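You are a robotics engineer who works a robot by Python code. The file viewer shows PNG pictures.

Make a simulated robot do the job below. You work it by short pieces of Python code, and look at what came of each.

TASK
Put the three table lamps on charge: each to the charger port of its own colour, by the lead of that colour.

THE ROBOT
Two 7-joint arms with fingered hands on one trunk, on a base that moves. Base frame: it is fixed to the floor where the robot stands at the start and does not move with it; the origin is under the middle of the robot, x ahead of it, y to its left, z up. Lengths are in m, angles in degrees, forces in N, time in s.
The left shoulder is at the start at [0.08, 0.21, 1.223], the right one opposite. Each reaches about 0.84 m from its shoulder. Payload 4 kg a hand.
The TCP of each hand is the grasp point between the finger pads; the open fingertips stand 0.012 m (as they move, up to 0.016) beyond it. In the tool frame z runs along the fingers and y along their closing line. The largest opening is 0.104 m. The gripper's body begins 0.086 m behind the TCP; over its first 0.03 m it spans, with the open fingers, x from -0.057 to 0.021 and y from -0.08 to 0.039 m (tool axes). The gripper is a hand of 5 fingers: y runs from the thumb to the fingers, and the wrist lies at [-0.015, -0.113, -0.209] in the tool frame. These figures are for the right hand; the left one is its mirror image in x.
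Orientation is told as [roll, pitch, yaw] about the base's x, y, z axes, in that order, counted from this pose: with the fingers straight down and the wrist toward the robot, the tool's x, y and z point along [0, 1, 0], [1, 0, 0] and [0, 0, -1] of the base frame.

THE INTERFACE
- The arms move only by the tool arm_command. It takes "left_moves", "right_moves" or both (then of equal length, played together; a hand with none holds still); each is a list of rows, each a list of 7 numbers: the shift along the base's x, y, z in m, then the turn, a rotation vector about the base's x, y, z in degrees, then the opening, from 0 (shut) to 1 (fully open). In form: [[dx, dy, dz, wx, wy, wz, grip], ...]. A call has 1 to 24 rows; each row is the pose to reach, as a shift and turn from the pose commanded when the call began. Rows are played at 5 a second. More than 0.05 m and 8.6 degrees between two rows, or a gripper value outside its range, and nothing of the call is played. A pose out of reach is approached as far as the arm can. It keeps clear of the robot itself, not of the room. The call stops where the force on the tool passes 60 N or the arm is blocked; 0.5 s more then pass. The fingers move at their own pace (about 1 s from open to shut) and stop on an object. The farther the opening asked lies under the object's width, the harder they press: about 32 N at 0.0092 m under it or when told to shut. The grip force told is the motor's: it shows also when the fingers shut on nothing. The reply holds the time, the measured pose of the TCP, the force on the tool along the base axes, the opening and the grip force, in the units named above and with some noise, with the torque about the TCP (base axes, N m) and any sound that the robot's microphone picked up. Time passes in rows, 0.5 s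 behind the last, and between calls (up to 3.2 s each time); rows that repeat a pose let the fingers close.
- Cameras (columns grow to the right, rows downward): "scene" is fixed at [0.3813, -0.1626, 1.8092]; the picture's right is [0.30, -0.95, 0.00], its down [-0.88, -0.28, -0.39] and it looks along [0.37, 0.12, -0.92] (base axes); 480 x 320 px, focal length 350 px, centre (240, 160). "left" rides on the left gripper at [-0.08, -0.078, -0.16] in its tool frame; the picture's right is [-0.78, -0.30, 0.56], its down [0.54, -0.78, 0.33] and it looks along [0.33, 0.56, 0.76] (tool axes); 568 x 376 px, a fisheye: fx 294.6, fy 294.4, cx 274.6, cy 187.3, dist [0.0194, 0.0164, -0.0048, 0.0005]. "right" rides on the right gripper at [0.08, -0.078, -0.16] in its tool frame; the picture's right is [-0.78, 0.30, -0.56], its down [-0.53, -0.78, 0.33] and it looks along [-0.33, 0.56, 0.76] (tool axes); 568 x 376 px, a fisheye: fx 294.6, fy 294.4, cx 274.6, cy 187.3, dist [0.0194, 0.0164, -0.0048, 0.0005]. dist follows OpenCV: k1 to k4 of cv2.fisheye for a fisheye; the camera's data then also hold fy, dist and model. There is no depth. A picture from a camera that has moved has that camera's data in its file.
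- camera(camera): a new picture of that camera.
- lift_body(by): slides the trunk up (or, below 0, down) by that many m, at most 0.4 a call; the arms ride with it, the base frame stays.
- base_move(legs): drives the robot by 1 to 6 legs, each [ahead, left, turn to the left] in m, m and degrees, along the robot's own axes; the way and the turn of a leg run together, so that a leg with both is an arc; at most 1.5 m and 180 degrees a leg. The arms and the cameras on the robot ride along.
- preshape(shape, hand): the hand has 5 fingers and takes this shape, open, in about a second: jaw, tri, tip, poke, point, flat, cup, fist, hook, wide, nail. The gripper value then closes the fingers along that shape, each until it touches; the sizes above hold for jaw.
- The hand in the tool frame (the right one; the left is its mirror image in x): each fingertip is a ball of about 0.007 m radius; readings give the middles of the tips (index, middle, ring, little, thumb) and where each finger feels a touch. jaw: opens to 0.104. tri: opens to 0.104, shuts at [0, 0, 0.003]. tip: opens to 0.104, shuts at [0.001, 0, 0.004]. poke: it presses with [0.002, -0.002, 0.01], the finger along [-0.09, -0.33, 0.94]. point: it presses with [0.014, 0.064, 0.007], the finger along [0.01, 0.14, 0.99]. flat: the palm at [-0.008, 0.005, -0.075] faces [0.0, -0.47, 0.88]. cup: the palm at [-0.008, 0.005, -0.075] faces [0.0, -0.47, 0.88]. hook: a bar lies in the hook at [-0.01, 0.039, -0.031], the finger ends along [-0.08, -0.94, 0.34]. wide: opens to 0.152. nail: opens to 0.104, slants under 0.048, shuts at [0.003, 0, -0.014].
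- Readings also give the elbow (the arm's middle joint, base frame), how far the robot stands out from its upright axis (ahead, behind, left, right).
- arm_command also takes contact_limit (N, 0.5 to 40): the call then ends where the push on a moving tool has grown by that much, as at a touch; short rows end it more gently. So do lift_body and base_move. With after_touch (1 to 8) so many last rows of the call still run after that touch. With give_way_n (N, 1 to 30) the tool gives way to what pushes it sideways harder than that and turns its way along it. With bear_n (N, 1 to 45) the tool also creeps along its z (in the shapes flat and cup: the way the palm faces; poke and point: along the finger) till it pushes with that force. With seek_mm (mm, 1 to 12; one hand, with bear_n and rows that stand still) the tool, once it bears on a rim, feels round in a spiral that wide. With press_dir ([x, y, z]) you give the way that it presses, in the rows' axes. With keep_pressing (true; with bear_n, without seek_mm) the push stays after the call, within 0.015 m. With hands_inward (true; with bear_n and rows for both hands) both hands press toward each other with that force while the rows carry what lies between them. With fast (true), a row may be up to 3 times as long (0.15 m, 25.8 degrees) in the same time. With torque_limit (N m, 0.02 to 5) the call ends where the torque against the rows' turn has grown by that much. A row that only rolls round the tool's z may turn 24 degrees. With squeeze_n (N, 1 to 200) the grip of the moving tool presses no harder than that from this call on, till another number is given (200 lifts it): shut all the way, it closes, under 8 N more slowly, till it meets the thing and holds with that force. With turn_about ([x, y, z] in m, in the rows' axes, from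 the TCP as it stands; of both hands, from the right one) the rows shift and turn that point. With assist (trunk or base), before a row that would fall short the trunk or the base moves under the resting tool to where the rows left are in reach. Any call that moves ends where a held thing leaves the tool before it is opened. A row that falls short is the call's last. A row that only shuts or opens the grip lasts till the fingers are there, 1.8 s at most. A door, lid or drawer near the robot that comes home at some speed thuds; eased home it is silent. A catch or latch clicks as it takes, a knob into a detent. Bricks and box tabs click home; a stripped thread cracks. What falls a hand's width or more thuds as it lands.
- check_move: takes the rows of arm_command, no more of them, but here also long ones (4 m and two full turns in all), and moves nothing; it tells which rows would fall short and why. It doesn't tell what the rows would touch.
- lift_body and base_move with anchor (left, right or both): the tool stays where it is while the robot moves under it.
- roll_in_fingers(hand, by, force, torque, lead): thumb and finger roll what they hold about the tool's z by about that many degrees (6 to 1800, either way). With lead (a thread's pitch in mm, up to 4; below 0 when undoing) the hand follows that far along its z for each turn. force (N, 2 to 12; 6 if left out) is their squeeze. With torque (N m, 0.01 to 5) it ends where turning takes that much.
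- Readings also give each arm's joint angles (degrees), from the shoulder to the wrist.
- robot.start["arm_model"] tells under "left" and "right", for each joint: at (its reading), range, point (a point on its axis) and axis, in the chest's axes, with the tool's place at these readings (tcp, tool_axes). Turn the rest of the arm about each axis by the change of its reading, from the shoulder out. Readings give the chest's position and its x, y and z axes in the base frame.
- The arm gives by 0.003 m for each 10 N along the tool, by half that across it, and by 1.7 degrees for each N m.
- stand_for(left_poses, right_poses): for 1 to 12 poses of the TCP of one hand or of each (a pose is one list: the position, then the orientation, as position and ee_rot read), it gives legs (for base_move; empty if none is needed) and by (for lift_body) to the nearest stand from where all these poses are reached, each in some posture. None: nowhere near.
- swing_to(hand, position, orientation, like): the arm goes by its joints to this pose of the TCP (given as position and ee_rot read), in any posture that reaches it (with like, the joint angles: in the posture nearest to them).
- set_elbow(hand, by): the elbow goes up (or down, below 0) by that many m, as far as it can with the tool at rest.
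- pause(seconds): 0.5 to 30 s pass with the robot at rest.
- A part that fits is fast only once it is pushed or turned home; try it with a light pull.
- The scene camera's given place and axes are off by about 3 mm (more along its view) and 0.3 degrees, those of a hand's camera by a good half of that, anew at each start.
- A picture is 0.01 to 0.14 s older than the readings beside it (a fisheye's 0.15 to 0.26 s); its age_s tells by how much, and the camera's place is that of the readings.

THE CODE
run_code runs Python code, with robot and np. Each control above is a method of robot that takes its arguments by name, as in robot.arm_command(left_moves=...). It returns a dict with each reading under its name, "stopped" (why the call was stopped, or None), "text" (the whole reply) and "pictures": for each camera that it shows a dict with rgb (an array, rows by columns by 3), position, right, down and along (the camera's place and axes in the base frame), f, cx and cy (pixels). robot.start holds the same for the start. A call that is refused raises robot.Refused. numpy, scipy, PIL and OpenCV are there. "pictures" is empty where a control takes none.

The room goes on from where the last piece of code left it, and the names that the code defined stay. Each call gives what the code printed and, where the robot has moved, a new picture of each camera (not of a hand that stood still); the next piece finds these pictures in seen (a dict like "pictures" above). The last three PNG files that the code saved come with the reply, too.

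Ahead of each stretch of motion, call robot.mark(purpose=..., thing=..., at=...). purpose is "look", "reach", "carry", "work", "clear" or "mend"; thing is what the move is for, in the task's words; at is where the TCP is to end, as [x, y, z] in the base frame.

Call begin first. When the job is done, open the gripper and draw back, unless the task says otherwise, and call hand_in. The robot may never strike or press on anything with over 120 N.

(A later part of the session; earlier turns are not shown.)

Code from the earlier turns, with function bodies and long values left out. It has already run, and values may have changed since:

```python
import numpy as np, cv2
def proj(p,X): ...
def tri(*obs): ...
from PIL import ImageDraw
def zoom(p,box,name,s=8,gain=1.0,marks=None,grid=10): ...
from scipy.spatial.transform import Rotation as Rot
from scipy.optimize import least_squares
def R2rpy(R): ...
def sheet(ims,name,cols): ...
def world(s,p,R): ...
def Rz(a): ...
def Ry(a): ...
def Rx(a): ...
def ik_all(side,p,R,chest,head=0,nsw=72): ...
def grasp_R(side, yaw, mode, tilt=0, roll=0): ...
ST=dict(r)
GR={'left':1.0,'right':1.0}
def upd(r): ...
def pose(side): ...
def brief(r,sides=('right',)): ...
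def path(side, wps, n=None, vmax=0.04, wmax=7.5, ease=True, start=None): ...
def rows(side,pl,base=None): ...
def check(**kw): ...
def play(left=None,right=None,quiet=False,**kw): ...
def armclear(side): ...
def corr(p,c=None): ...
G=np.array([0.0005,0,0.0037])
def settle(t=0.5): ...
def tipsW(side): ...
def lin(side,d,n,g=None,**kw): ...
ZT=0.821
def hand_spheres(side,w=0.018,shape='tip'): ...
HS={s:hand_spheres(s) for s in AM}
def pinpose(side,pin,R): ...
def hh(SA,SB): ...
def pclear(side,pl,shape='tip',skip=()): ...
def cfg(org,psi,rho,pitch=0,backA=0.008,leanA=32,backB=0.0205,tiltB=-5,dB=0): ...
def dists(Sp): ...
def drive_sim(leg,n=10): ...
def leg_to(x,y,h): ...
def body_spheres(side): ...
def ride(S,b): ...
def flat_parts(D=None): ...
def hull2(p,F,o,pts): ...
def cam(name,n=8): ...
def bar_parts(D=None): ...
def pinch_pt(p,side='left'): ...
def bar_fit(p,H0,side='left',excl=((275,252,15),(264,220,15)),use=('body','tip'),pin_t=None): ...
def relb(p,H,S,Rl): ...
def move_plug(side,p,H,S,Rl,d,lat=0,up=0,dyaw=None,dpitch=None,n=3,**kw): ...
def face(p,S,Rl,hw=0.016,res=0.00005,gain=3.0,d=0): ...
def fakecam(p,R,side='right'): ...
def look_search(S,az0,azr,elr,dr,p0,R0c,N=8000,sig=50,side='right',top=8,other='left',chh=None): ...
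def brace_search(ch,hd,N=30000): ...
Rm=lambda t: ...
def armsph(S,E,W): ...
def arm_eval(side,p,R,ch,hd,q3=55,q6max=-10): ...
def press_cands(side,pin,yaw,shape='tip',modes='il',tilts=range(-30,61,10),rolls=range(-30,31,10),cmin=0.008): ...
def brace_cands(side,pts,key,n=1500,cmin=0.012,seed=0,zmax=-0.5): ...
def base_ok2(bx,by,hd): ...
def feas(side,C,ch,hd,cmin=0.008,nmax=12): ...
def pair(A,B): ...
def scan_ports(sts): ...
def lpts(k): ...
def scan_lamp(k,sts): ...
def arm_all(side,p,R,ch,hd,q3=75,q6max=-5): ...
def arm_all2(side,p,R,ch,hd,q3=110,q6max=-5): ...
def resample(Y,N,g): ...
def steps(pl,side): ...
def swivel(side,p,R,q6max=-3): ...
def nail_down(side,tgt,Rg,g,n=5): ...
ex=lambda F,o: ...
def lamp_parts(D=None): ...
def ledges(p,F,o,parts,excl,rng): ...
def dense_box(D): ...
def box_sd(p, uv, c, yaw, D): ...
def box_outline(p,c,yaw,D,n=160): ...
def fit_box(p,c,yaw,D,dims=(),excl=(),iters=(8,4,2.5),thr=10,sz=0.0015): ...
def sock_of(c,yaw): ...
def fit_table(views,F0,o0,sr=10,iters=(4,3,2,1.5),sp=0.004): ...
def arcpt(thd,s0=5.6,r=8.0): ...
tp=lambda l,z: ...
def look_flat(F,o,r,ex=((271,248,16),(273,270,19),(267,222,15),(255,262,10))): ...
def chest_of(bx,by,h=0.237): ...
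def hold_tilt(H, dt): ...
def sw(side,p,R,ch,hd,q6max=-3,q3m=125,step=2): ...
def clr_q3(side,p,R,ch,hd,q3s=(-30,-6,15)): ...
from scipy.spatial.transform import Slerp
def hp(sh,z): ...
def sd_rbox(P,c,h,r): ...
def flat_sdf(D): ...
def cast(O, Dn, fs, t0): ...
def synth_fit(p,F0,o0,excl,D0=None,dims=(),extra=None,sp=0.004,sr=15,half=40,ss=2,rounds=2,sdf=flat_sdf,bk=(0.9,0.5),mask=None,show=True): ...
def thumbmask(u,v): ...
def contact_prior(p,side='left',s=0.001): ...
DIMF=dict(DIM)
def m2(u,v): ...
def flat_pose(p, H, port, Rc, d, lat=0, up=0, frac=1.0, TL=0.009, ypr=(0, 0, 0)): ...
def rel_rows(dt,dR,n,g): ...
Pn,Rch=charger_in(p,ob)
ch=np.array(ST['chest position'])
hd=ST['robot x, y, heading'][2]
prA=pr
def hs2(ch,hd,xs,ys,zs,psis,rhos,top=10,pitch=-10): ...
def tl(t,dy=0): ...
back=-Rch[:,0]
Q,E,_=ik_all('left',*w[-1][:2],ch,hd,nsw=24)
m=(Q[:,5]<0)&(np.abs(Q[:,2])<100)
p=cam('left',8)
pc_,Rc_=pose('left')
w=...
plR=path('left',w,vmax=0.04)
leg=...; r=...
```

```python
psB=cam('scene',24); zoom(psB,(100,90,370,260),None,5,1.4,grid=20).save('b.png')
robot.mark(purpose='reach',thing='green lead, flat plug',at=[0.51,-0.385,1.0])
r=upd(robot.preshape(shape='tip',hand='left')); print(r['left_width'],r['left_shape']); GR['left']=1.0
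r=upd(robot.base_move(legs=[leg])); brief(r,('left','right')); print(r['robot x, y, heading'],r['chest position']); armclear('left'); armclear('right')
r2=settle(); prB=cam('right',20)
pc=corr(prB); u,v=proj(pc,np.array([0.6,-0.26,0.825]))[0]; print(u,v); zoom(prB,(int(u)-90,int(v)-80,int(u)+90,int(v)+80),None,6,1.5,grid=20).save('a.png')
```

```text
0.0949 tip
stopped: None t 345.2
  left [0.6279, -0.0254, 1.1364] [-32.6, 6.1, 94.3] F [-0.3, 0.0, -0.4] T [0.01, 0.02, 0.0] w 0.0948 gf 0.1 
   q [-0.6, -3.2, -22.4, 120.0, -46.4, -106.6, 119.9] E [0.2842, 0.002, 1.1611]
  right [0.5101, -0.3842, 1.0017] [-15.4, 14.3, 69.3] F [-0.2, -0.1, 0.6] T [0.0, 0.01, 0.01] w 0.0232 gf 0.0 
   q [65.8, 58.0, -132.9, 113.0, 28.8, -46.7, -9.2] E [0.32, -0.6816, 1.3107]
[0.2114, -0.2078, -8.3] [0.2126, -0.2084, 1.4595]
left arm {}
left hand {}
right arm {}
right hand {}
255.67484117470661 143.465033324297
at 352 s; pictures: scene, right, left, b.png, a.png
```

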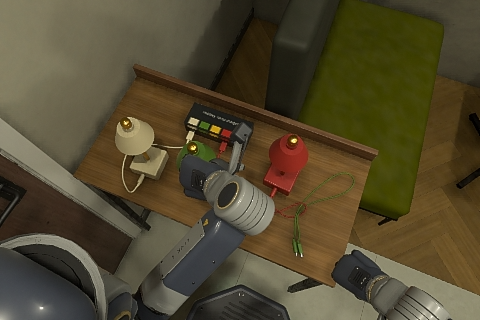

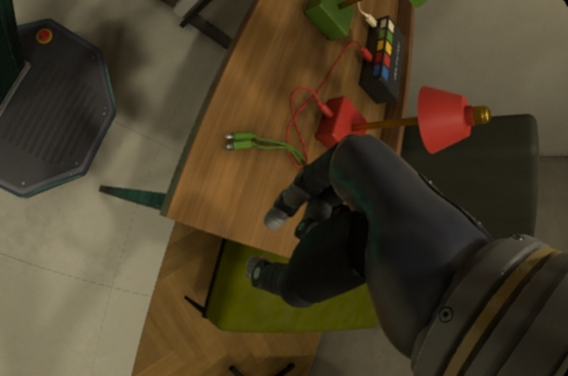

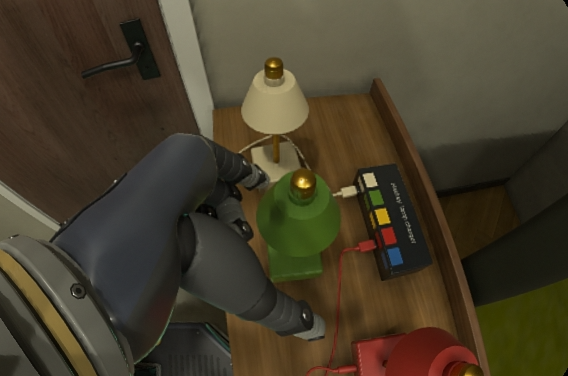

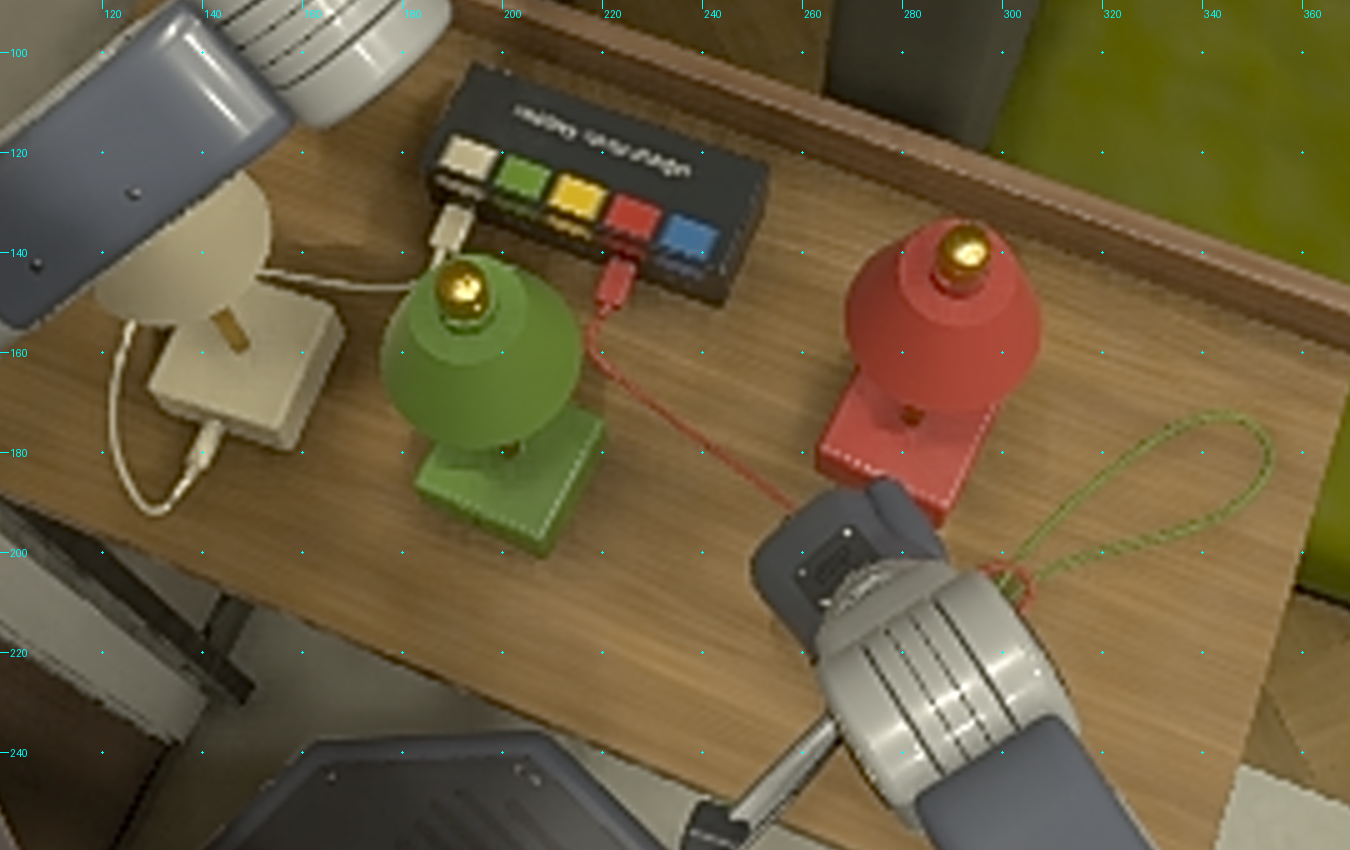

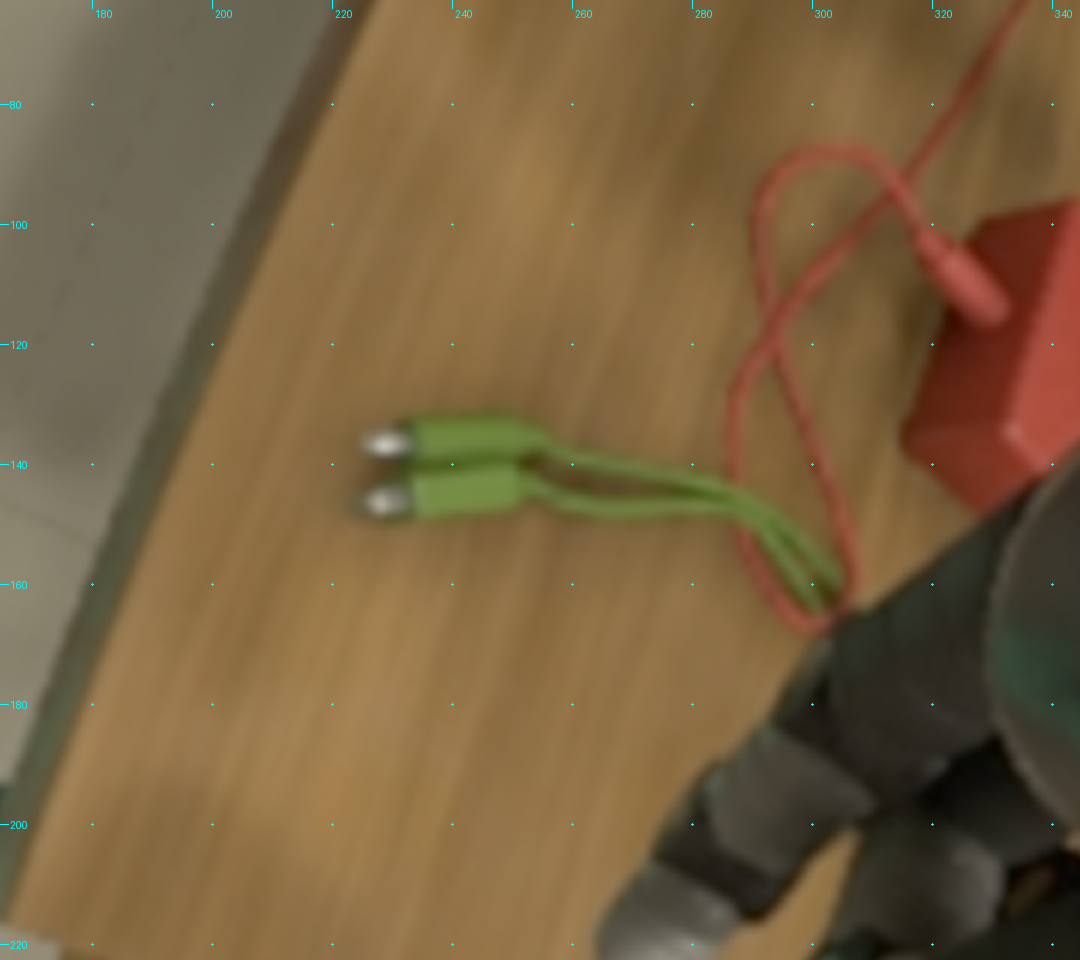

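```python
ch=np.array(ST['chest position']); hd=ST['robot x, y, heading'][2]
A,B=corr(prA),corr(prB)
for nm,a,b in (('pin',(152,288),(229,136.5)),('blade top',(155,301),(229.5,146)),('bar boot',(180,271),(255,137)),('flat boot',(179,282.5),(254,143.5)),('bar mid',(166.5,279.5),(243,135.5)),('flat mid',(168,290),(242,144.5))):
    print(nm,tri((A,*a),(B,*b)))
```

```text
pin (array([ 0.5577, -0.2671,  0.8244]), [0.4, 0.4])
blade top (array([ 0.558 , -0.2809,  0.8316]), [0.2, 0.2])
bar boot (array([ 0.5954, -0.2516,  0.8248]), [0.8, 0.8])
flat boot (array([ 0.591 , -0.2635,  0.8322]), [1.4, 1.4])
bar mid (array([ 0.5757, -0.2584,  0.8272]), [0.1, 0.1])
flat mid (array([ 0.5764, -0.2711,  0.8292]), [0.2, 0.2])
at 352 s; pictures: none, as the robot has not moved
```

```python
oG=np.array([0.5645,-0.2774,ZT+0.0082]); yG=207.8; aG=Rz(yG)[:,0]
Rg=grasp_R('right',yG,'i',-32); ph=pinpose('right',oG+aG*0.014+[0,0,0.022],Rg)
pl=path('right',[(ph+[-0.01,-0.012,0.035],Rg,0.14),(ph,Rg,0.14)],vmax=0.035,wmax=6.5); pclear('right',pl); check(right=pl)
robot.mark(purpose='reach',thing='green lead, flat plug',at=ph.round(3).tolist())
```

```text
right 11 165:table 162:table 157:table 148:table 134:table 117:table 98:table 79:table 62:table 44:table 23:table
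every row is in reach
right fingertips at the last pose, as now bent (base frame): [[0.545, -0.267, 0.851], [0.537, -0.294, 0.899], [0.547, -0.294, 0.915], [0.553, -0.292, 0.926], [0.563, -0.299, 0.853]]
at 354 s; pictures: scene
```

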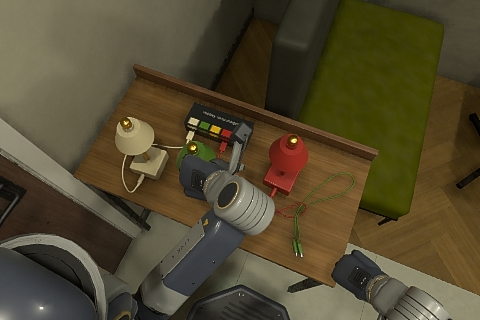

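```python
r=play(right=pl); r2=settle(); armclear('right'); prC=cam('right',16); pc=corr(prC)
u,v=proj(pc,oG-aG*0.01)[0]; print(u,v,tipsW('right')[[0,4]].round(4))
zoom(prC,(int(u)-60,int(v)-50,int(u)+60,int(v)+50),None,9,1.6,grid=10).save('a.png')
```

```text
stopped: None t 359.7
  right [0.5511, -0.2858, 0.854] [-32.3, 0.2, 117.9] F [0.0, 0.0, 0.6] T [-0.01, 0.02, 0.04] w 0.0134 gf 0.1 
   q [31.4, 51.1, -142.0, 63.0, 2.8, 20.1, -7.4] E [0.4414, -0.5892, 1.2843]
  # right joints allow a turn about the tool's z of: [70.0, -190.0]
right arm {}
right hand {'table': 22}
251.2149676336644 253.60423083801845 [[ 0.5462 -0.2723  0.8515]
 [ 0.5589 -0.2976  0.8519]]
at 366 s; pictures: scene, right, a.png
```

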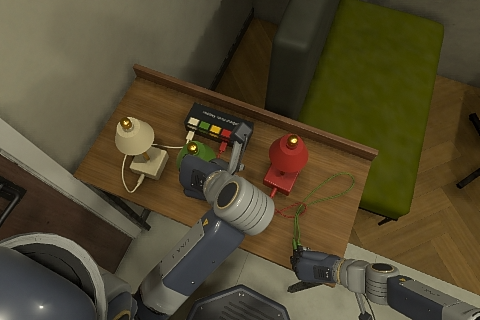

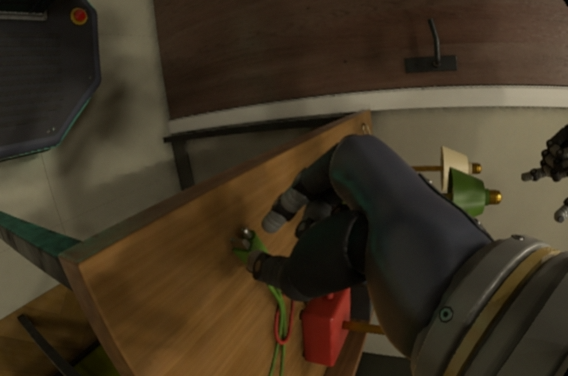

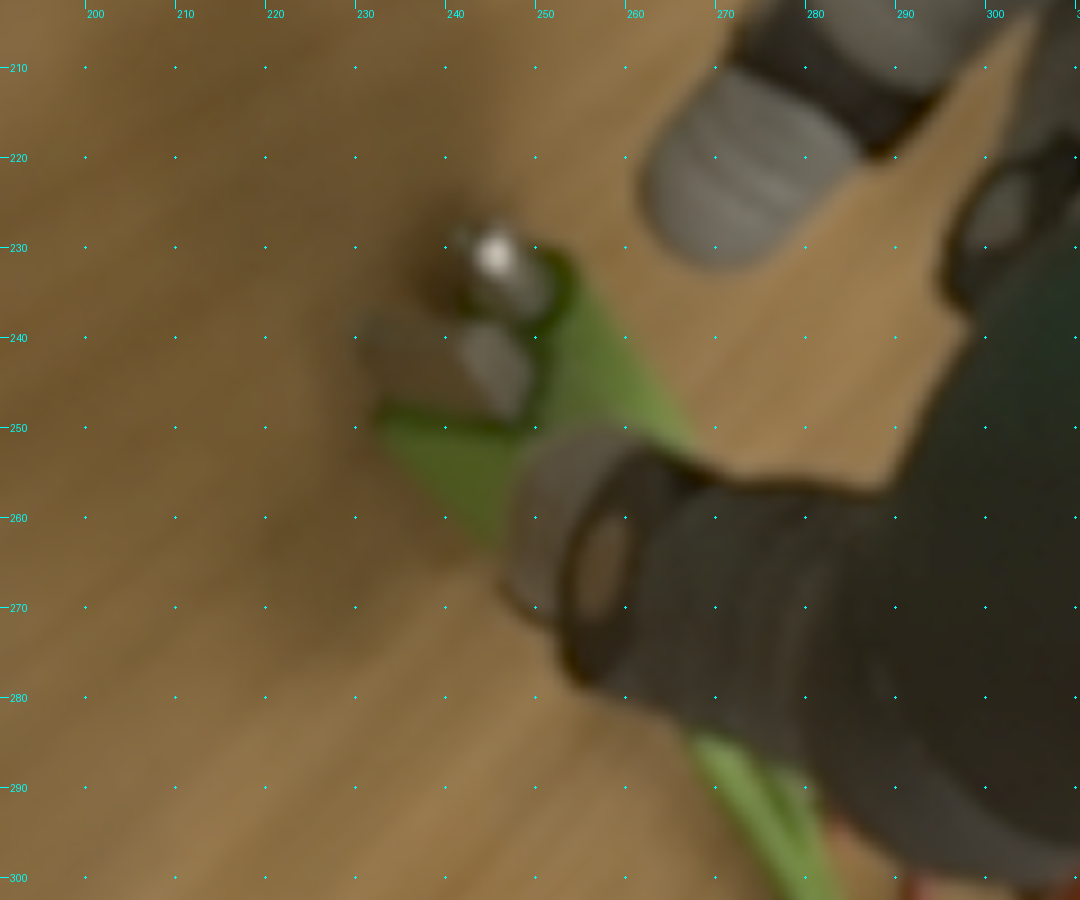

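```python
def carry_R(o_end,psi_end,rho_end,pit_end,n=34,lift=0.05,y0=yG,o0=None,lean=32,back=0.007,rho_start=0.35):
    o0=oG+[0,0,0.002] if o0 is None else o0; out=[]
    for u in np.linspace(0,1,n+1)[1:]:
        s=u-0.4*np.sin(2*np.pi*u)/(2*np.pi); v=np.clip((s-rho_start)/(1-rho_start),0,1); v=v*v*(3-2*v)
        F=Rz(y0+(psi_end-y0)*s)@Ry(pit_end*v)@Rx(rho_end*v)
        pin0=o0-Rz(y0)[:,0]*back; pin1=np.array(o_end)-(Rz(psi_end)@Ry(pit_end))[:,0]*back; pin=pin0+(pin1-pin0)*s; pin[2]=pin0[2]+lift+(pin1[2]-pin0[2]-lift)*min(1,s*2)
        R=F@grasp_R('right',0,'i',-lean); out.append((pinpose('right',pin,R),R,0))
    return out
plc=carry_R([0.56,-0.26,0.925],-18,52,-10,n=24)
r=robot.check_move(right_moves=rows('right',plc)); print(r['text'][:1500])
for k in (0,2,4,6,8,10,12,14,17,20,23):
    Q,E,_=ik_all('right',plc[k][0],plc[k][1],ch,hd,nsw=18); m=(Q[:,1]>-25)&(np.abs(Q[:,0])<100)
    print(k,R2rpy(plc[k][1]).round(0),' '.join('%d(%d,%d,%d)'%(q[2],q[4],q[5],q[6]) for q in Q[m][np.argsort(Q[m][:,2])] if q[2]<20))
```

```text
every row is in reach
right fingertips at the last pose, as now bent (base frame): [[0.553, -0.265, 0.913], [0.555, -0.294, 0.959], [0.542, -0.301, 0.97], [0.531, -0.306, 0.976], [0.555, -0.247, 0.936]]
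0 [-32.   0. 112.] -141(13,13,-9) -131(135,-16,-146) -131(-44,16,33) -122(104,-26,-131) -122(-75,26,48) -113(-93,38,50) -113(86,-38,-129) -106(71,-49,-132) -106(-108,49,47) -104(58,-59,-138) -104(-121,59,41) -74(32,-75,-155) -74(-147,75,24) -73(-134,68,34) -73(45,-68,-145)
2 [-32.   0. 100.] -143(-89,-9,101) -143(90,9,-78) -134(-68,2,64) -134(111,-2,-115) -127(84,-14,-104) -127(-95,14,75) -124(-114,38,61) -124(65,-38,-118) -123(74,-26,-110) -123(-105,26,69) -56(-145,66,32) -56(34,-66,-147) -39(45,-58,-136) -39(-134,58,43)
4 [-32.   0.  85.] -143(135,23,-114) -143(-44,-23,65) -137(-30,-15,34) -137(149,15,-145) -133(7,-12,-20) -133(37,-17,-66) -133(-142,17,113) -46(34,-52,-137) -46(-145,52,42) -33(41,-44,-124) -33(-138,44,55) 3(45,-36,-109) 3(-134,36,70)
6 [-32.   0.  66.] -142(-18,-25,-2) -141(-28,-43,62) -141(151,43,-117) -137(-30,-37,44) -137(149,37,-135) -136(-27,-30,23) -136(152,30,-156) -38(24,-27,-98) -38(-155,27,81) -18(12,-23,-69) 16(-3,-22,-35)
8 [-32.   0.  43.] -144(-39,-46,27) -144(140,46,-152) -140(-6,-68,83) -133(-16,-65,68) -133(163,65,-111) -130(147,54,-138) -130(-32,-54,41) -129(-25,-61,55) -129(154,61,-124) -43(-43,-28,-4) -9(-43,-38,12) -9(136,38,-167)
10 [-31.   3.  18.] -138(30,-76,101) -138(-149,76,-78) -128(-163,81,-90) -128(16,-81,89) -118(2,-83,77) -109(-11,-82,65) -101(154,78,-126) -101(-25,-78,53) -92(-50,-62,33) -92(129,62,-146) -90(-38,-71,42) -90(141,71,-137) -80(-62,-52,25) -80(117,52,-154)
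12 [-30.  13.  -8.] -134(61,-73,99) -134(-118,73,-80) -125(125,77,-143) -125(-54,-77,36) -120(-134,81,-86) -120(45,-81,93) -106(29,-88,84) -106(-150,88,-95) -91(12,-92,74) -72(-4,-92,63) -42(158,90,-126) -42(-21,-90,53) 9(-38,-85,44) 9(141,85,-135)
14 [-27.  25. -31.] -136(90,-66,94) -136(-89,66,-85) -120(-106,75,-86) -120(73,-75,93) -105(56,-83,89) -105(-123,83,-90) -88(-141,90,-97) -88(38,-90,82) -68(20,-95,74) -68(-159,95,-105) -43(2,-97,65) -8(163,95,-123) -8(-16,-95,56)
17 [-21.  41. -59.] -144(123,-52,92) -144(-56,52,-87) -129(-76,60,-83) -129(103,-60,96) -114(85,-69,97) -114(-94,69,-82) -98(-111,78,-84) -98(68,-78,95) -80(50,-86,90) -80(-129,86,-89) -58(-146,93,-96) -58(33,-93,83) -29(14,-96,75) 7(-4,-97,65)
20 [-17.  49. -79.] -136(115,-44,106) -136(-64,44,-73) -122(-83,54,-69) -122(96,-54,110) -108(79,-65,110) -108(-100,65,-69) -93(-116,75,-73) -93(63,-75,106) -75(47,-84,100) -75(-132,84,-79) -48(-149,90,-87) -48(30,-90,92) -5(13,-94,82)
23 [-16.  51. -95.] -140(114,-33,123) -140(-65,33,-56) -127(-85,44,-51) -127(94,-44,128) -115(78,-56,127) -115(-101,56,-52) -102(-115,67,-56) -102(64,-67,123) -87(50,-76,117) -87(-129,76,-62) -65(-144,84,-71) -65(35,-84,108) -16(19,-90,98) -16(-160,90,-81)
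at 368 s; pictures: scene
```

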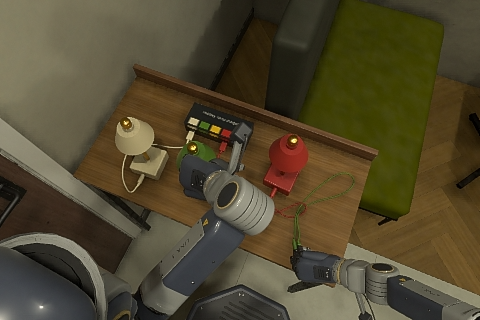

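```python
def draw_parts(p,items,box,sc=9,gain=1.7):
    im=zoom(p,box,None,sc,gain,grid=10); d=ImageDraw.Draw(im); pc=corr(p)
    for F,o,parts,col in items:
        for k,pts in parts.items():
            h,uv=hull2(pc,F,o,pts); V=uv[h.vertices]; V=np.r_[V,V[:1]]; d.line([((a-box[0]+.5)*sc-.5,(b-box[1]+.5)*sc-.5) for a,b in V],fill=col)
    return im
FG=Rz(yG)@Rx(90); FB=Rz(202.3); oB=np.array([0.5757,-0.2584,ZT+0.0058])+FB[:,0]*0.0135
it=[(FG,oG,flat_parts(DIMF),'cyan'),(FB,oB,bar_parts(),'yellow')]
sheet([draw_parts(prC,it,(220,215,290,285)),draw_parts(prA,it,(135,250,205,320)),draw_parts(prB,it,(210,105,280,175))],'a.png',2)
print(((tipsW('right')[[0,4]]-oG)@Rz(yG)*1000).round(1))
```

```text
[[ 13.8 -13.   22.3]
 [ 14.4  15.2  22.7]]
at 368 s; pictures: a.png
```

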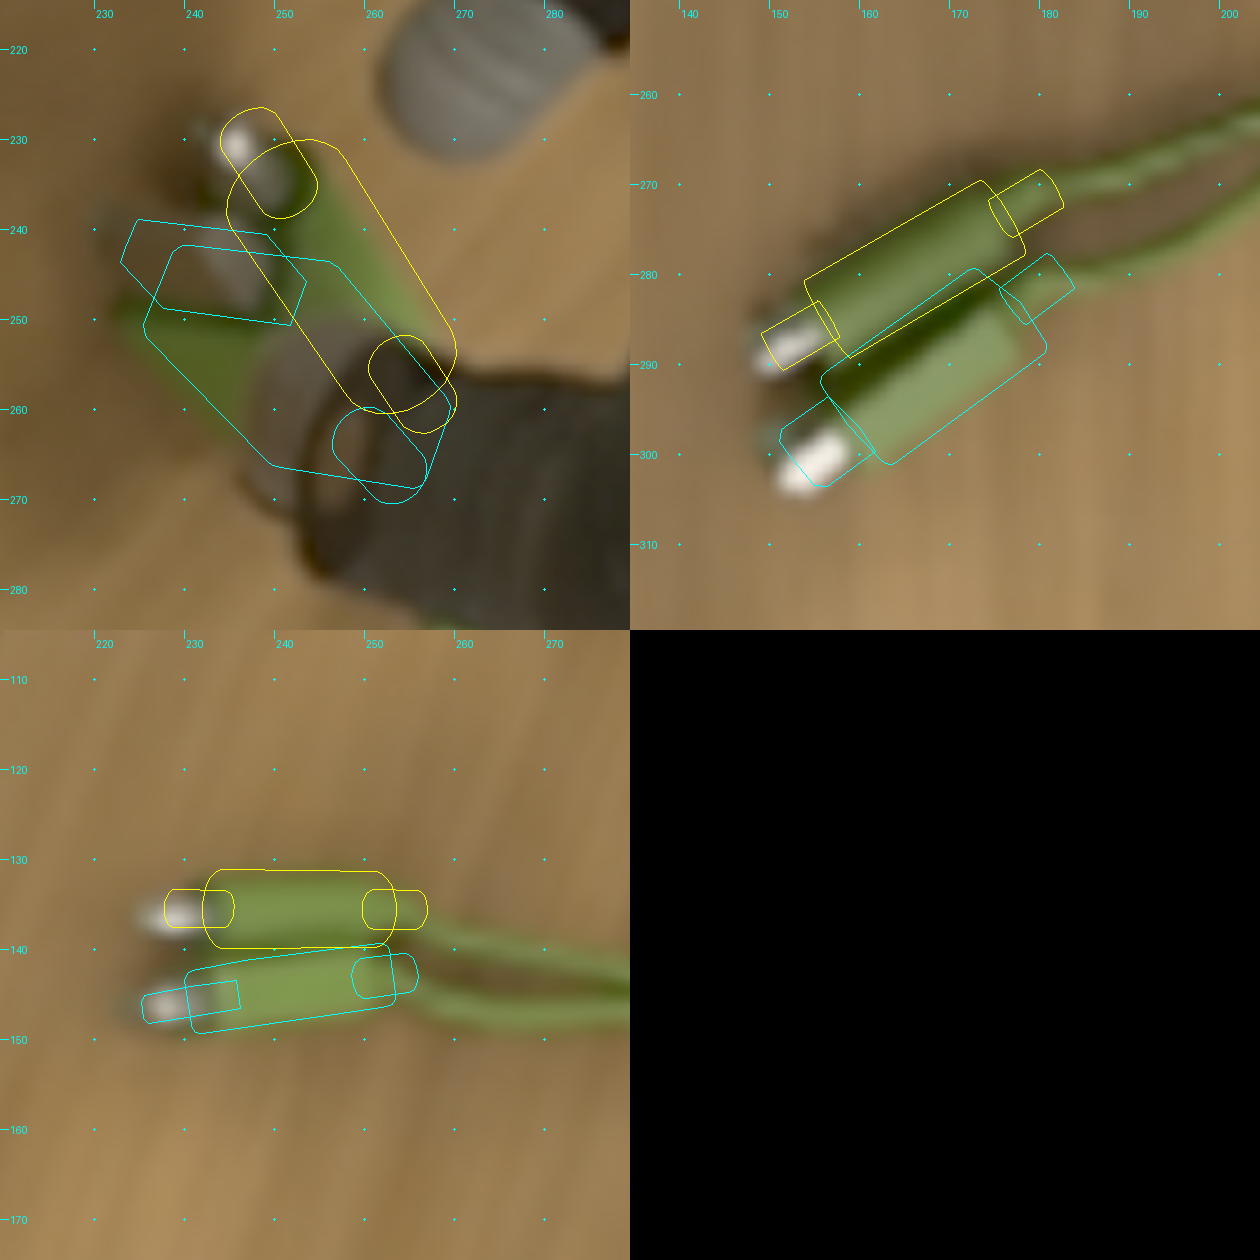

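```python
def shiftfit(o,obs,sz=0.0012):
    def f(x):
        X=o+Rz(yG)@x*1e-3; return np.r_[np.concatenate([(proj(corr(p),X)[0]-proj(corr(p),o)[0]-np.array(d))/s for p,d,s in obs]),x[2]*1e-3/sz]
    s=least_squares(f,np.zeros(3)); print(s.x.round(1),s.fun.round(1)); return o+Rz(yG)@s.x*1e-3
oG2=shiftfit(oG,[(prC,(-3,-1.7),0.7),(prA,(-1.7,0.6),1.2),(prB,(-1.3,0),1.2)])
oB2=shiftfit(oB,[(prC,(-2.5,0),0.7),(prA,(-0.7,1),1.2),(prB,(-1.3,1),1.2)])
print(((oB2-oG2)@Rz(yG)*1000).round(1),oG2)
it=[(Rz(206)@Rx(90),oG2,flat_parts(DIMF),'cyan'),(FB,oB2,bar_parts(),'yellow')]
sheet([draw_parts(prC,it,(220,215,290,285)),draw_parts(prA,it,(135,250,205,320))],'a.png',2)
```

```text
[ 2.4  0.1 -1. ] [ 0.5  0.1 -0.2  0.3 -0.6  0.3 -0.9]
[ 1.8  1.2 -0.8] [ 0.3  0.  -0.2  0.4 -0.   0.1 -0.6]
[ -6.  -11.8  -2.1] [ 0.5624 -0.2786  0.8282]
at 368 s; pictures: a.png
```

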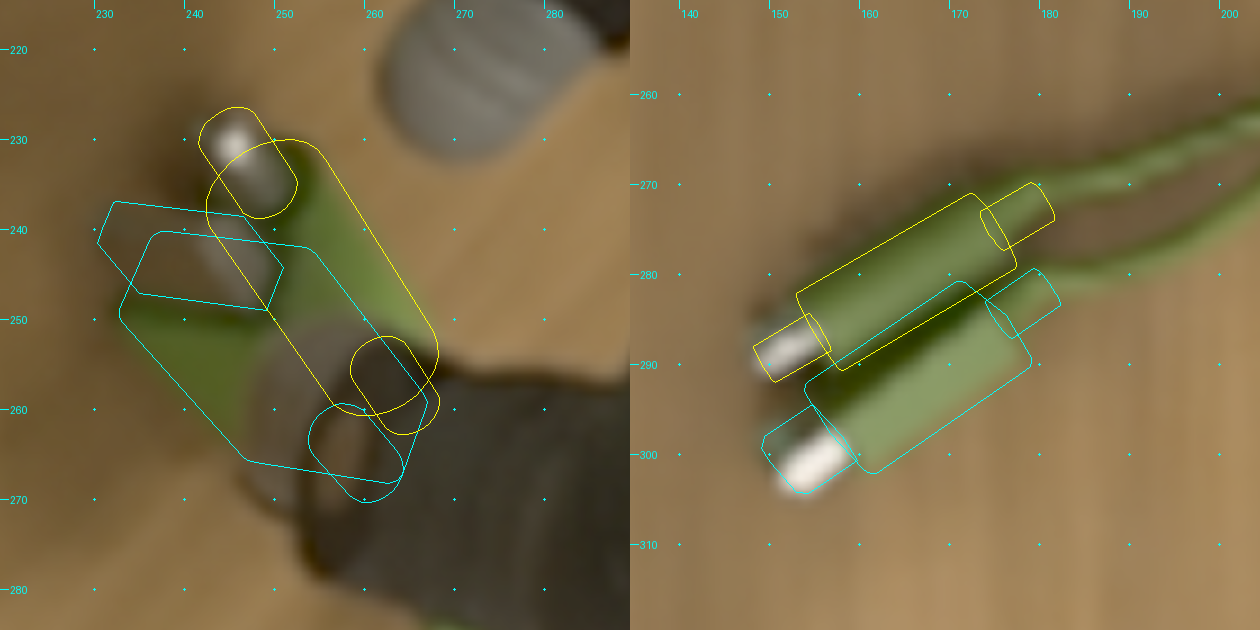

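```python
oG=oG2.copy(); yG=206.5; Fg=Rz(yG); aG=Fg[:,0]; Rg=grasp_R('right',yG,'i',-32)
pn,Rn=pose('right'); mid_t=np.array(ST['right_fingertips'])[[0,4]].mean(0)
def at(a,l,z): 
    q=oG+Fg@[a,l,0]; q[2]=z; return q-Rg@mid_t
pl=[(at(0.0135,0.0004,0.841),Rg,0.14),(at(0.0125,0.0004,0.833),Rg,0.14),(at(0.009,0.0004,0.8305),Rg,0.14),(at(0.003,0.0004,0.8305),Rg,0.14),(at(-0.003,0.0004,0.8305),Rg,0.14),(at(-0.007,0.0004,0.8305),Rg,0.14)]
pclear('right',pl); robot.mark(purpose='reach',thing='green lead, flat plug',at=pl[-1][0].round(3).tolist())
r=play(right=pl,contact_limit=3.5); r2=settle(); print(((tipsW('right')[[0,4]]-oG)@Fg*1000).round(1),r2['right_mean force'],r2.get('right_touch'))
prD=cam('right',16); it=[(Fg@Rx(90),oG,flat_parts(DIMF),'cyan')]
sheet([draw_parts(prD,it,(220,190,300,280),8),zoom(prD,(220,190,300,280),None,8,1.8)],'a.png',2)
```

```text
right 6 12:table 4:table 1:table 1:table 1:table 1:table
stopped: None t 370.2
  right [0.566, -0.2735, 0.8349] [-31.8, 0.0, 116.6] F [0.9, -0.8, 0.3] T [-0.01, 0.03, 0.01] w 0.0134 gf 0.1 
   q [26.0, 47.6, -138.6, 54.6, 3.4, 22.5, -5.8] E [0.4442, -0.564, 1.2713]
  # right joints allow a turn about the tool's z of: [90.0, -200.0]
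[[ -7.4 -16.6   3.9]
 [ -6.8  11.6   4.2]] [-0.14, 0.02, 0.24] None
at 376 s; pictures: scene, right, a.png
```

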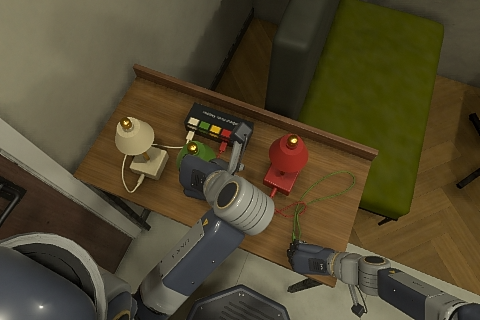

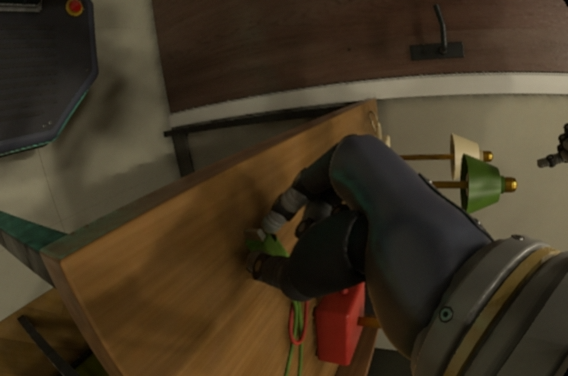

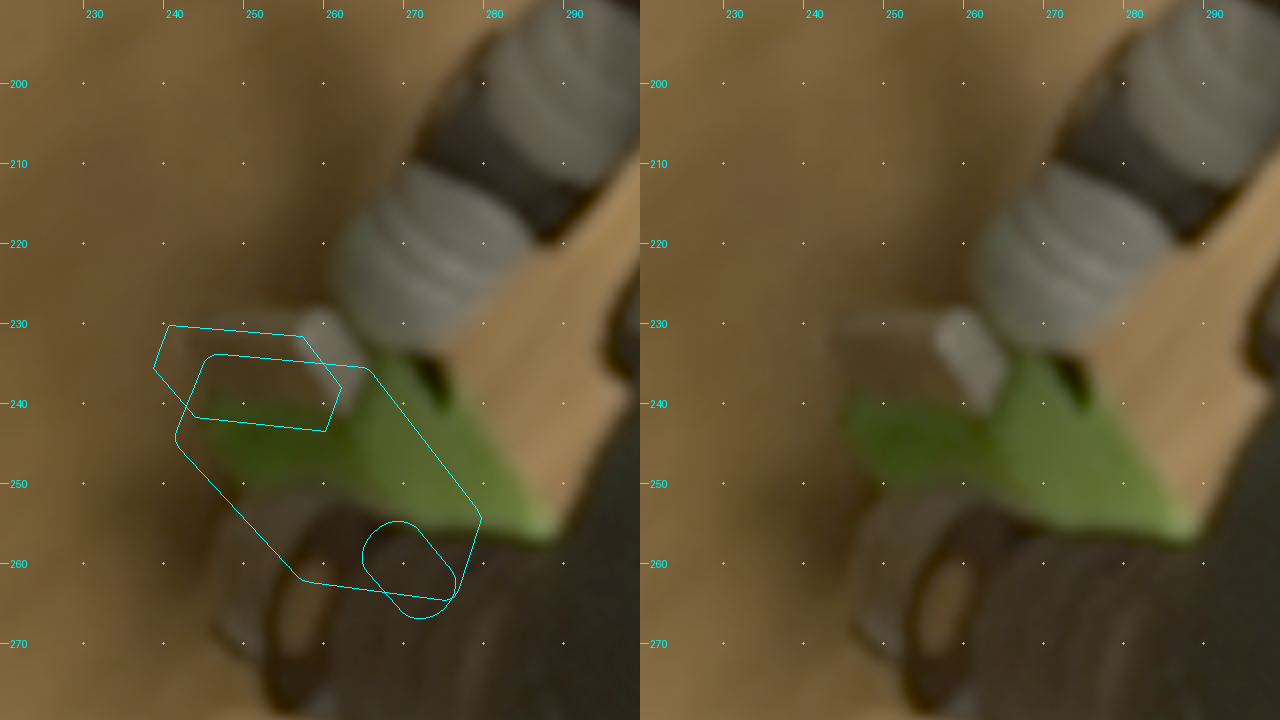

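```python
r=upd(robot.arm_command(right_moves=[[0,0,0,0,0,0,0]]*2,squeeze_n=7)); GR['right']=0; brief(r); 
if r['right_width']>0.004:
    robot.mark(purpose='carry',thing='green lead, flat plug',at=[0.553,-0.256,0.925])
    r=lin('right',[-0.002,-0.002,0.024],3,squeeze_n=13); brief(r); r2=settle(); print(r2['right_fingertips'],r2.get('right_touch'))
    prE=cam('right',16); prE['tips']=r2['right_fingertips']
    sheet([zoom(prD,(220,190,300,280),None,8,1.8),zoom(prE,(220,190,300,280),None,8,1.8)],'a.png',2)
```

```text
stopped: None t 379.3
  right [0.5658, -0.2737, 0.8351] [-31.8, -0.1, 116.6] F [-0.6, 0.0, 0.3] T [-0.01, -0.02, 0.03] w 0.0042 gf 6.9 
   q [26.1, 47.6, -138.6, 54.7, 3.4, 22.5, -5.9] E [0.4435, -0.566, 1.2637]
  # left_mean force: [-0.02, 0.02, 0.15]
  # right_mean force: [-0.04, -0.11, 0.27]
  # right_touch: [[0.0009, 0.0071, 0.0043], -, -, -, [-0.0001, -0.0036, 0.004]]
  # right joints allow a turn about the tool's z of: [90.0, -200.0]
stopped: None t 380.6
  right [0.5654, -0.275, 0.8565] [-31.8, 0.0, 116.6] F [-0.1, 0.7, 0.2] T [-0.02, -0.01, 0.01] w 0.0053 gf 12.4 
   q [28.4, 51.5, -140.2, 61.8, 3.4, 19.5, -4.7] E [0.4507, -0.5802, 1.2835]
  # right_touch: [[0.0012, 0.0066, 0.0038], -, -, -, [-0.0011, -0.004, 0.0024]]
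  # right joints allow a turn about the tool's z of: [80.0, -200.0]
[[0.0008, 0.0101, 0.0039], [-0.0083, -0.002, -0.0587], [-0.0257, -0.005, -0.0648], [-0.0373, -0.0061, -0.0698], [-0.0007, -0.0092, 0.0023]] [[0.0011, 0.0055, 0.0036], None, None, None, [-0.0004, -0.0037, 0.0029]]
at 386 s; pictures: scene, right, a.png
```

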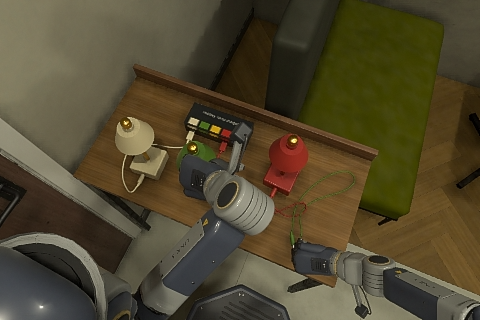

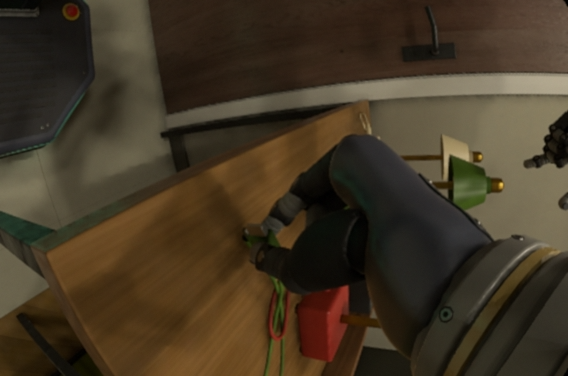

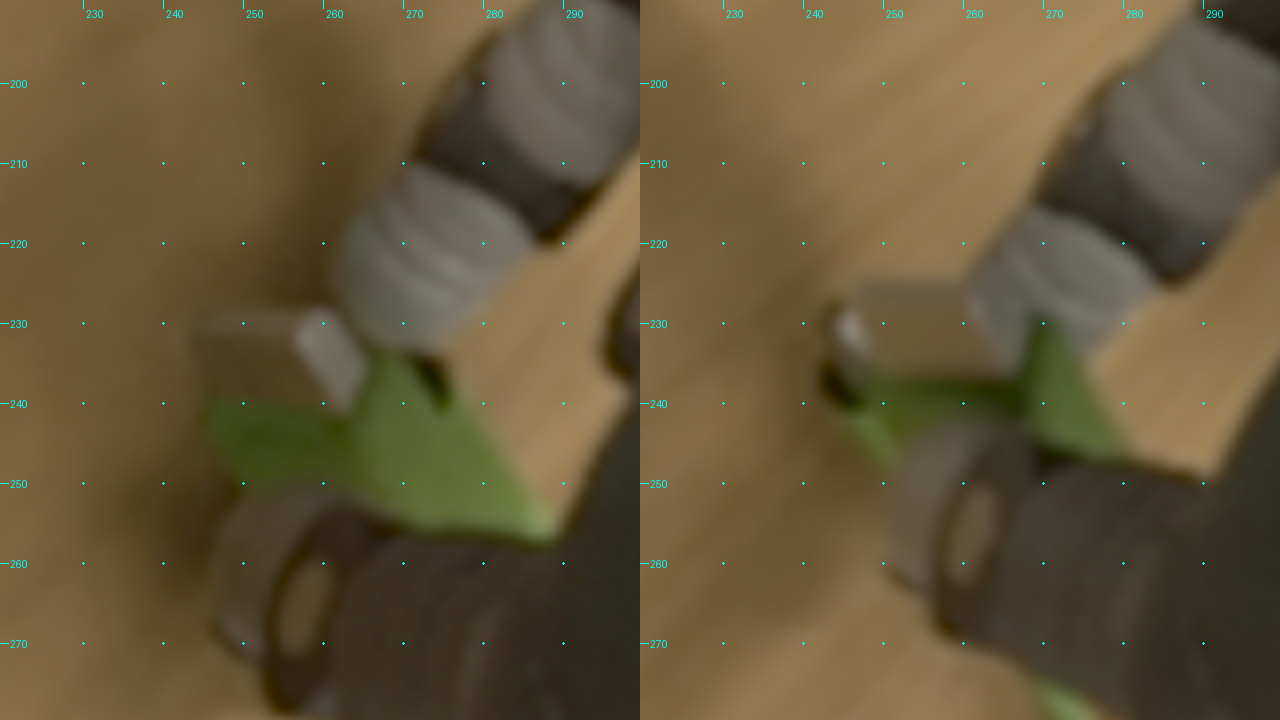

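```python
pn,Rn=pose('right'); FGe=Rz(yG)
HO=[0.56,-0.26,0.925]; psiH,rhoH,pitH=-18,52,-10
A,B,FH=cfg(HO,psiH,rhoH,pitH,backA=0.007)
pin_now=pn+Rn@G; N=36
plc=carry_R(HO,psiH,rhoH,pitH,n=N,lift=0.0,y0=yG,o0=pin_now+aG*0.007)
steps(plc,'right'); pclear('right',plc)
Bpre=(B[0]-B[1][:,2]*0.04-FH[:,0]*0.012,B[1])
pl0=path('left',[([0.585,-0.10,1.10],Slerp([0,1],Rot.from_matrix([pose('left')[1],B[1]]))(0.4).as_matrix(),0.45),(*Bpre,0.28)],n=18)
pll=[(*pose('left'),1.0-0.5*(i+1)/(N-18)) for i in range(N-18)]+[(a,b,min(g,0.5)) for a,b,g in pl0]
steps(pll,'left'); pclear('left',pll)
print([int(1000*hh(world(HS['right'],a[0],a[1]),world(hand_spheres('left',0.104*b[2]),b[0],b[1]))[0]) for a,b in zip(plc,pll)])
print(R2rpy(B[1]),B[0],Bpre[0]); print(robot.check_move(right_moves=rows('right',plc[1::2]),left_moves=rows('left',pll[1::2]))['text'][:800])
```

```text
right 36 max step 0.006 9.4
right 36 27:table 29:table 32:table 34:table 37:table 40:table 43:table 47:table 51:table 55:table 59:table 64:table 69:table 74:table 79:table 84:table 89:table 94:table 93:table 92:table 91:table 90:red 83:red 61:red 43:red 34:red 33:red 40:red 51:red 63:red 75:red 84:table 84:table 84:table 83:table 83:table
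left 36 max step 0.021 3.9
left 36 42:green 42:green 43:green 43:green 44:green 44:green 44:green 45:green 45:green 46:green 47:green 47:green 48:green 48:green 49:green 50:green 50:green 51:green 56:green 62:green 68:green 74:green 81:green 87:green 96:green 106:green 114:green 123:green 130:green 137:green 138:red 135:red 135:red 133:red 122:table 110:table
[248, 246, 243, 241, 238, 236, 233, 230, 227, 224, 221, 217, 203, 188, 170, 148, 123, 97, 75, 56, 32, 22, 28, 42, 60, 75, 87, 90, 85, 71, 58, 48, 40, 33, 26, 19]
[-7.6129 37.323  64.2739] [ 0.5409 -0.2514  0.9243] [ 0.5353 -0.2238  0.9537]
right hand would fall short: row 13, 14, 15, 16, 17, 18 (row 13: joint 1 at its end (1 is at the shoulder); short by 0.001 m and 12.0 degrees; another posture of the arm reaches the last pose; with assist the robot looks for a place from which the rows are in reach)
left fingertips at the last pose, as now bent (base frame): [[0.553, -0.188, 0.917], [0.532, -0.195, 0.992], [0.517, -0.186, 0.999], [0.508, -0.18, 1.003], [0.515, -0.268, 0.988]]
right fingertips at the last pose, as now bent (base frame): [[0.554, -0.266, 0.917], [0.558, -0.307, 0.965], [0.543, -0.312, 0.975], [0.533, -0.317, 0.981], [0.555, -0.255, 0.932]]
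at 389 s; pictures: scene
```

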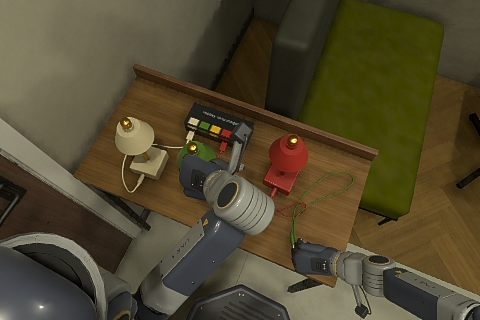

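```python
for HO_,lift,rs in (([0.56,-0.26,0.925],0.0,0.35),([0.56,-0.26,0.925],0.025,0.35),([0.57,-0.30,0.925],0.025,0.35),([0.57,-0.30,0.925],0.0,0.15),([0.56,-0.26,0.925],0.0,0.1),([0.58,-0.28,0.915],0.0,0.2)):
    q=carry_R(HO_,psiH,rhoH,pitH,n=24,lift=lift,y0=yG,o0=pin_now+aG*0.007,rho_start=rs)
    print(HO_,lift,rs,robot.check_move(right_moves=rows('right',q))['text'].split('\n')[0][:170])
q=carry_R([0.57,-0.30,0.925],psiH,rhoH,pitH,n=24,lift=0,y0=yG,o0=pin_now+aG*0.007,rho_start=0.2)
for k in (6,8,10,12,14,17,20,23):
    Q,E,_=ik_all('right',q[k][0],q[k][1],ch,hd,nsw=24); m=(Q[:,1]>-25)&(Q[:,5]<0)&(Q[:,2]<60)
    print(k,R2rpy(q[k][1]).round(0),' '.join('[%d,%d,%d|%d,%d,%d]'%(a[0],a[1],a[2],a[4],a[5],a[6]) for a in Q[m][np.argsort(Q[m][:,2])]))
```

```text
[0.56, -0.26, 0.925] 0.0 0.35 right hand would fall short: row 19, 20, 21, 22, 23, 24 (row 19: joint 7 at its end (1 is at the shoulder); short by 0.0 m and 125.0 degrees; another posture of the arm r
[0.56, -0.26, 0.925] 0.025 0.35 right hand would fall short: row 19, 20, 21, 22, 23, 24 (row 19: joint 7 at its end (1 is at the shoulder); short by 0.0 m and 125.0 degrees; another posture of the arm r
[0.57, -0.3, 0.925] 0.025 0.35 right hand would fall short: row 19, 20, 21, 22, 23, 24 (row 19: joint 7 at its end (1 is at the shoulder); short by 0.002 m and 129.0 degrees; another posture of the arm
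[0.57, -0.3, 0.925] 0.0 0.15 every row is in reach
[0.56, -0.26, 0.925] 0.0 0.1 every row is in reach
[0.58, -0.28, 0.915] 0.0 0.2 every row is in reach
6 [-32.   0.  65.] [82,21,-143|-22,-23,1] [27,47,-142|-31,-42,65] [38,41,-139|-32,-37,52] [64,27,-138|-29,-27,21] [50,34,-137|-32,-32,38] [26,-21,-36|27,-25,-101] [0,-16,-23|19,-21,-79] [-35,-14,0|5,-19,-53] [-71,-16,23|-10,-20,-24] [-97,-21,36|-22,-23,1]
8 [-31.   4.  42.] [-2,58,-144|2,-65,88] [7,51,-138|-4,-65,77] [73,14,-138|-33,-48,23] [16,45,-133|-11,-63,66] [26,37,-129|-17,-61,55] [51,22,-128|-29,-53,34] [37,29,-127|-23,-57,45] [19,-18,-47|-39,-30,-13] [-11,-11,-29|-39,-36,0] [-64,-10,12|-37,-42,12] [-106,-14,41|-33,-48,23]
10 [-30.  11.  18.] [-18,69,-143|42,-65,97] [-11,62,-135|33,-70,89] [-3,55,-127|23,-75,80] [2,47,-119|14,-78,71] [8,39,-111|4,-79,62] [61,-7,-105|-43,-64,18] [13,30,-104|-5,-79,52] [17,21,-95|-15,-78,43] [56,-17,-88|-51,-57,11] [17,12,-84|-25,-74,34] [-15,3,-39|-34,-70,26]
12 [-27.  22.  -7.] [-20,73,-141|75,-60,90] [-13,68,-131|63,-68,87] [99,-20,-130|-44,-79,24] [-8,61,-121|52,-75,82] [-3,54,-111|41,-81,77] [0,46,-100|29,-86,70] [0,37,-88|17,-89,62] [-2,29,-74|4,-91,54] [-10,22,-54|-8,-90,46] [-29,16,-23|-20,-88,38] [-58,16,16|-32,-85,31] [-80,20,49|-44,-79,24]
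14 [-25.  33. -30.] [-16,75,-145|104,-56,83] [-10,70,-133|90,-63,84] [-6,64,-122|77,-70,83] [-2,58,-110|65,-77,81] [0,51,-99|52,-83,77] [0,44,-86|39,-88,72] [-1,37,-71|26,-92,66] [-7,30,-53|12,-95,59] [-19,25,-30|0,-95,52] [-35,23,-1|-14,-94,45] [-52,25,26|-28,-92,38] [-65,29,50|-41,-88,32]
17 [-20.  44. -58.] [-2,73,-141|118,-52,86] [3,68,-130|103,-59,89] [7,62,-118|90,-66,90] [11,55,-107|77,-73,89] [12,48,-95|64,-79,87] [12,41,-81|51,-85,83] [9,34,-65|38,-90,78] [1,28,-46|25,-94,72] [-11,24,-21|11,-96,65] [-28,24,7|-2,-97,58] [-44,26,34|-16,-96,51] [-54,31,57|-30,-93,45]
20 [-17.  50. -78.] [5,75,-147|132,-39,94] [11,70,-136|114,-46,100] [17,64,-126|100,-53,104] [21,57,-115|87,-61,104] [25,50,-104|74,-69,103] [27,42,-93|62,-76,100] [26,34,-80|50,-83,95] [21,27,-63|38,-88,90] [9,20,-39|25,-92,83] [-13,17,-5|12,-95,76] [-37,19,30|-1,-96,68] [-52,25,57|-14,-95,60]
23 [-16.  51. -95.] [16,71,-140|115,-35,116] [23,65,-130|100,-43,120] [28,58,-121|87,-52,121] [33,50,-111|75,-61,120] [37,42,-101|64,-69,116] [38,33,-90|54,-76,112] [36,25,-76|42,-83,106] [27,17,-55|31,-88,99] [-1,11,-16|18,-92,91] [-40,13,34|6,-93,83]
at 392 s; pictures: scene
```

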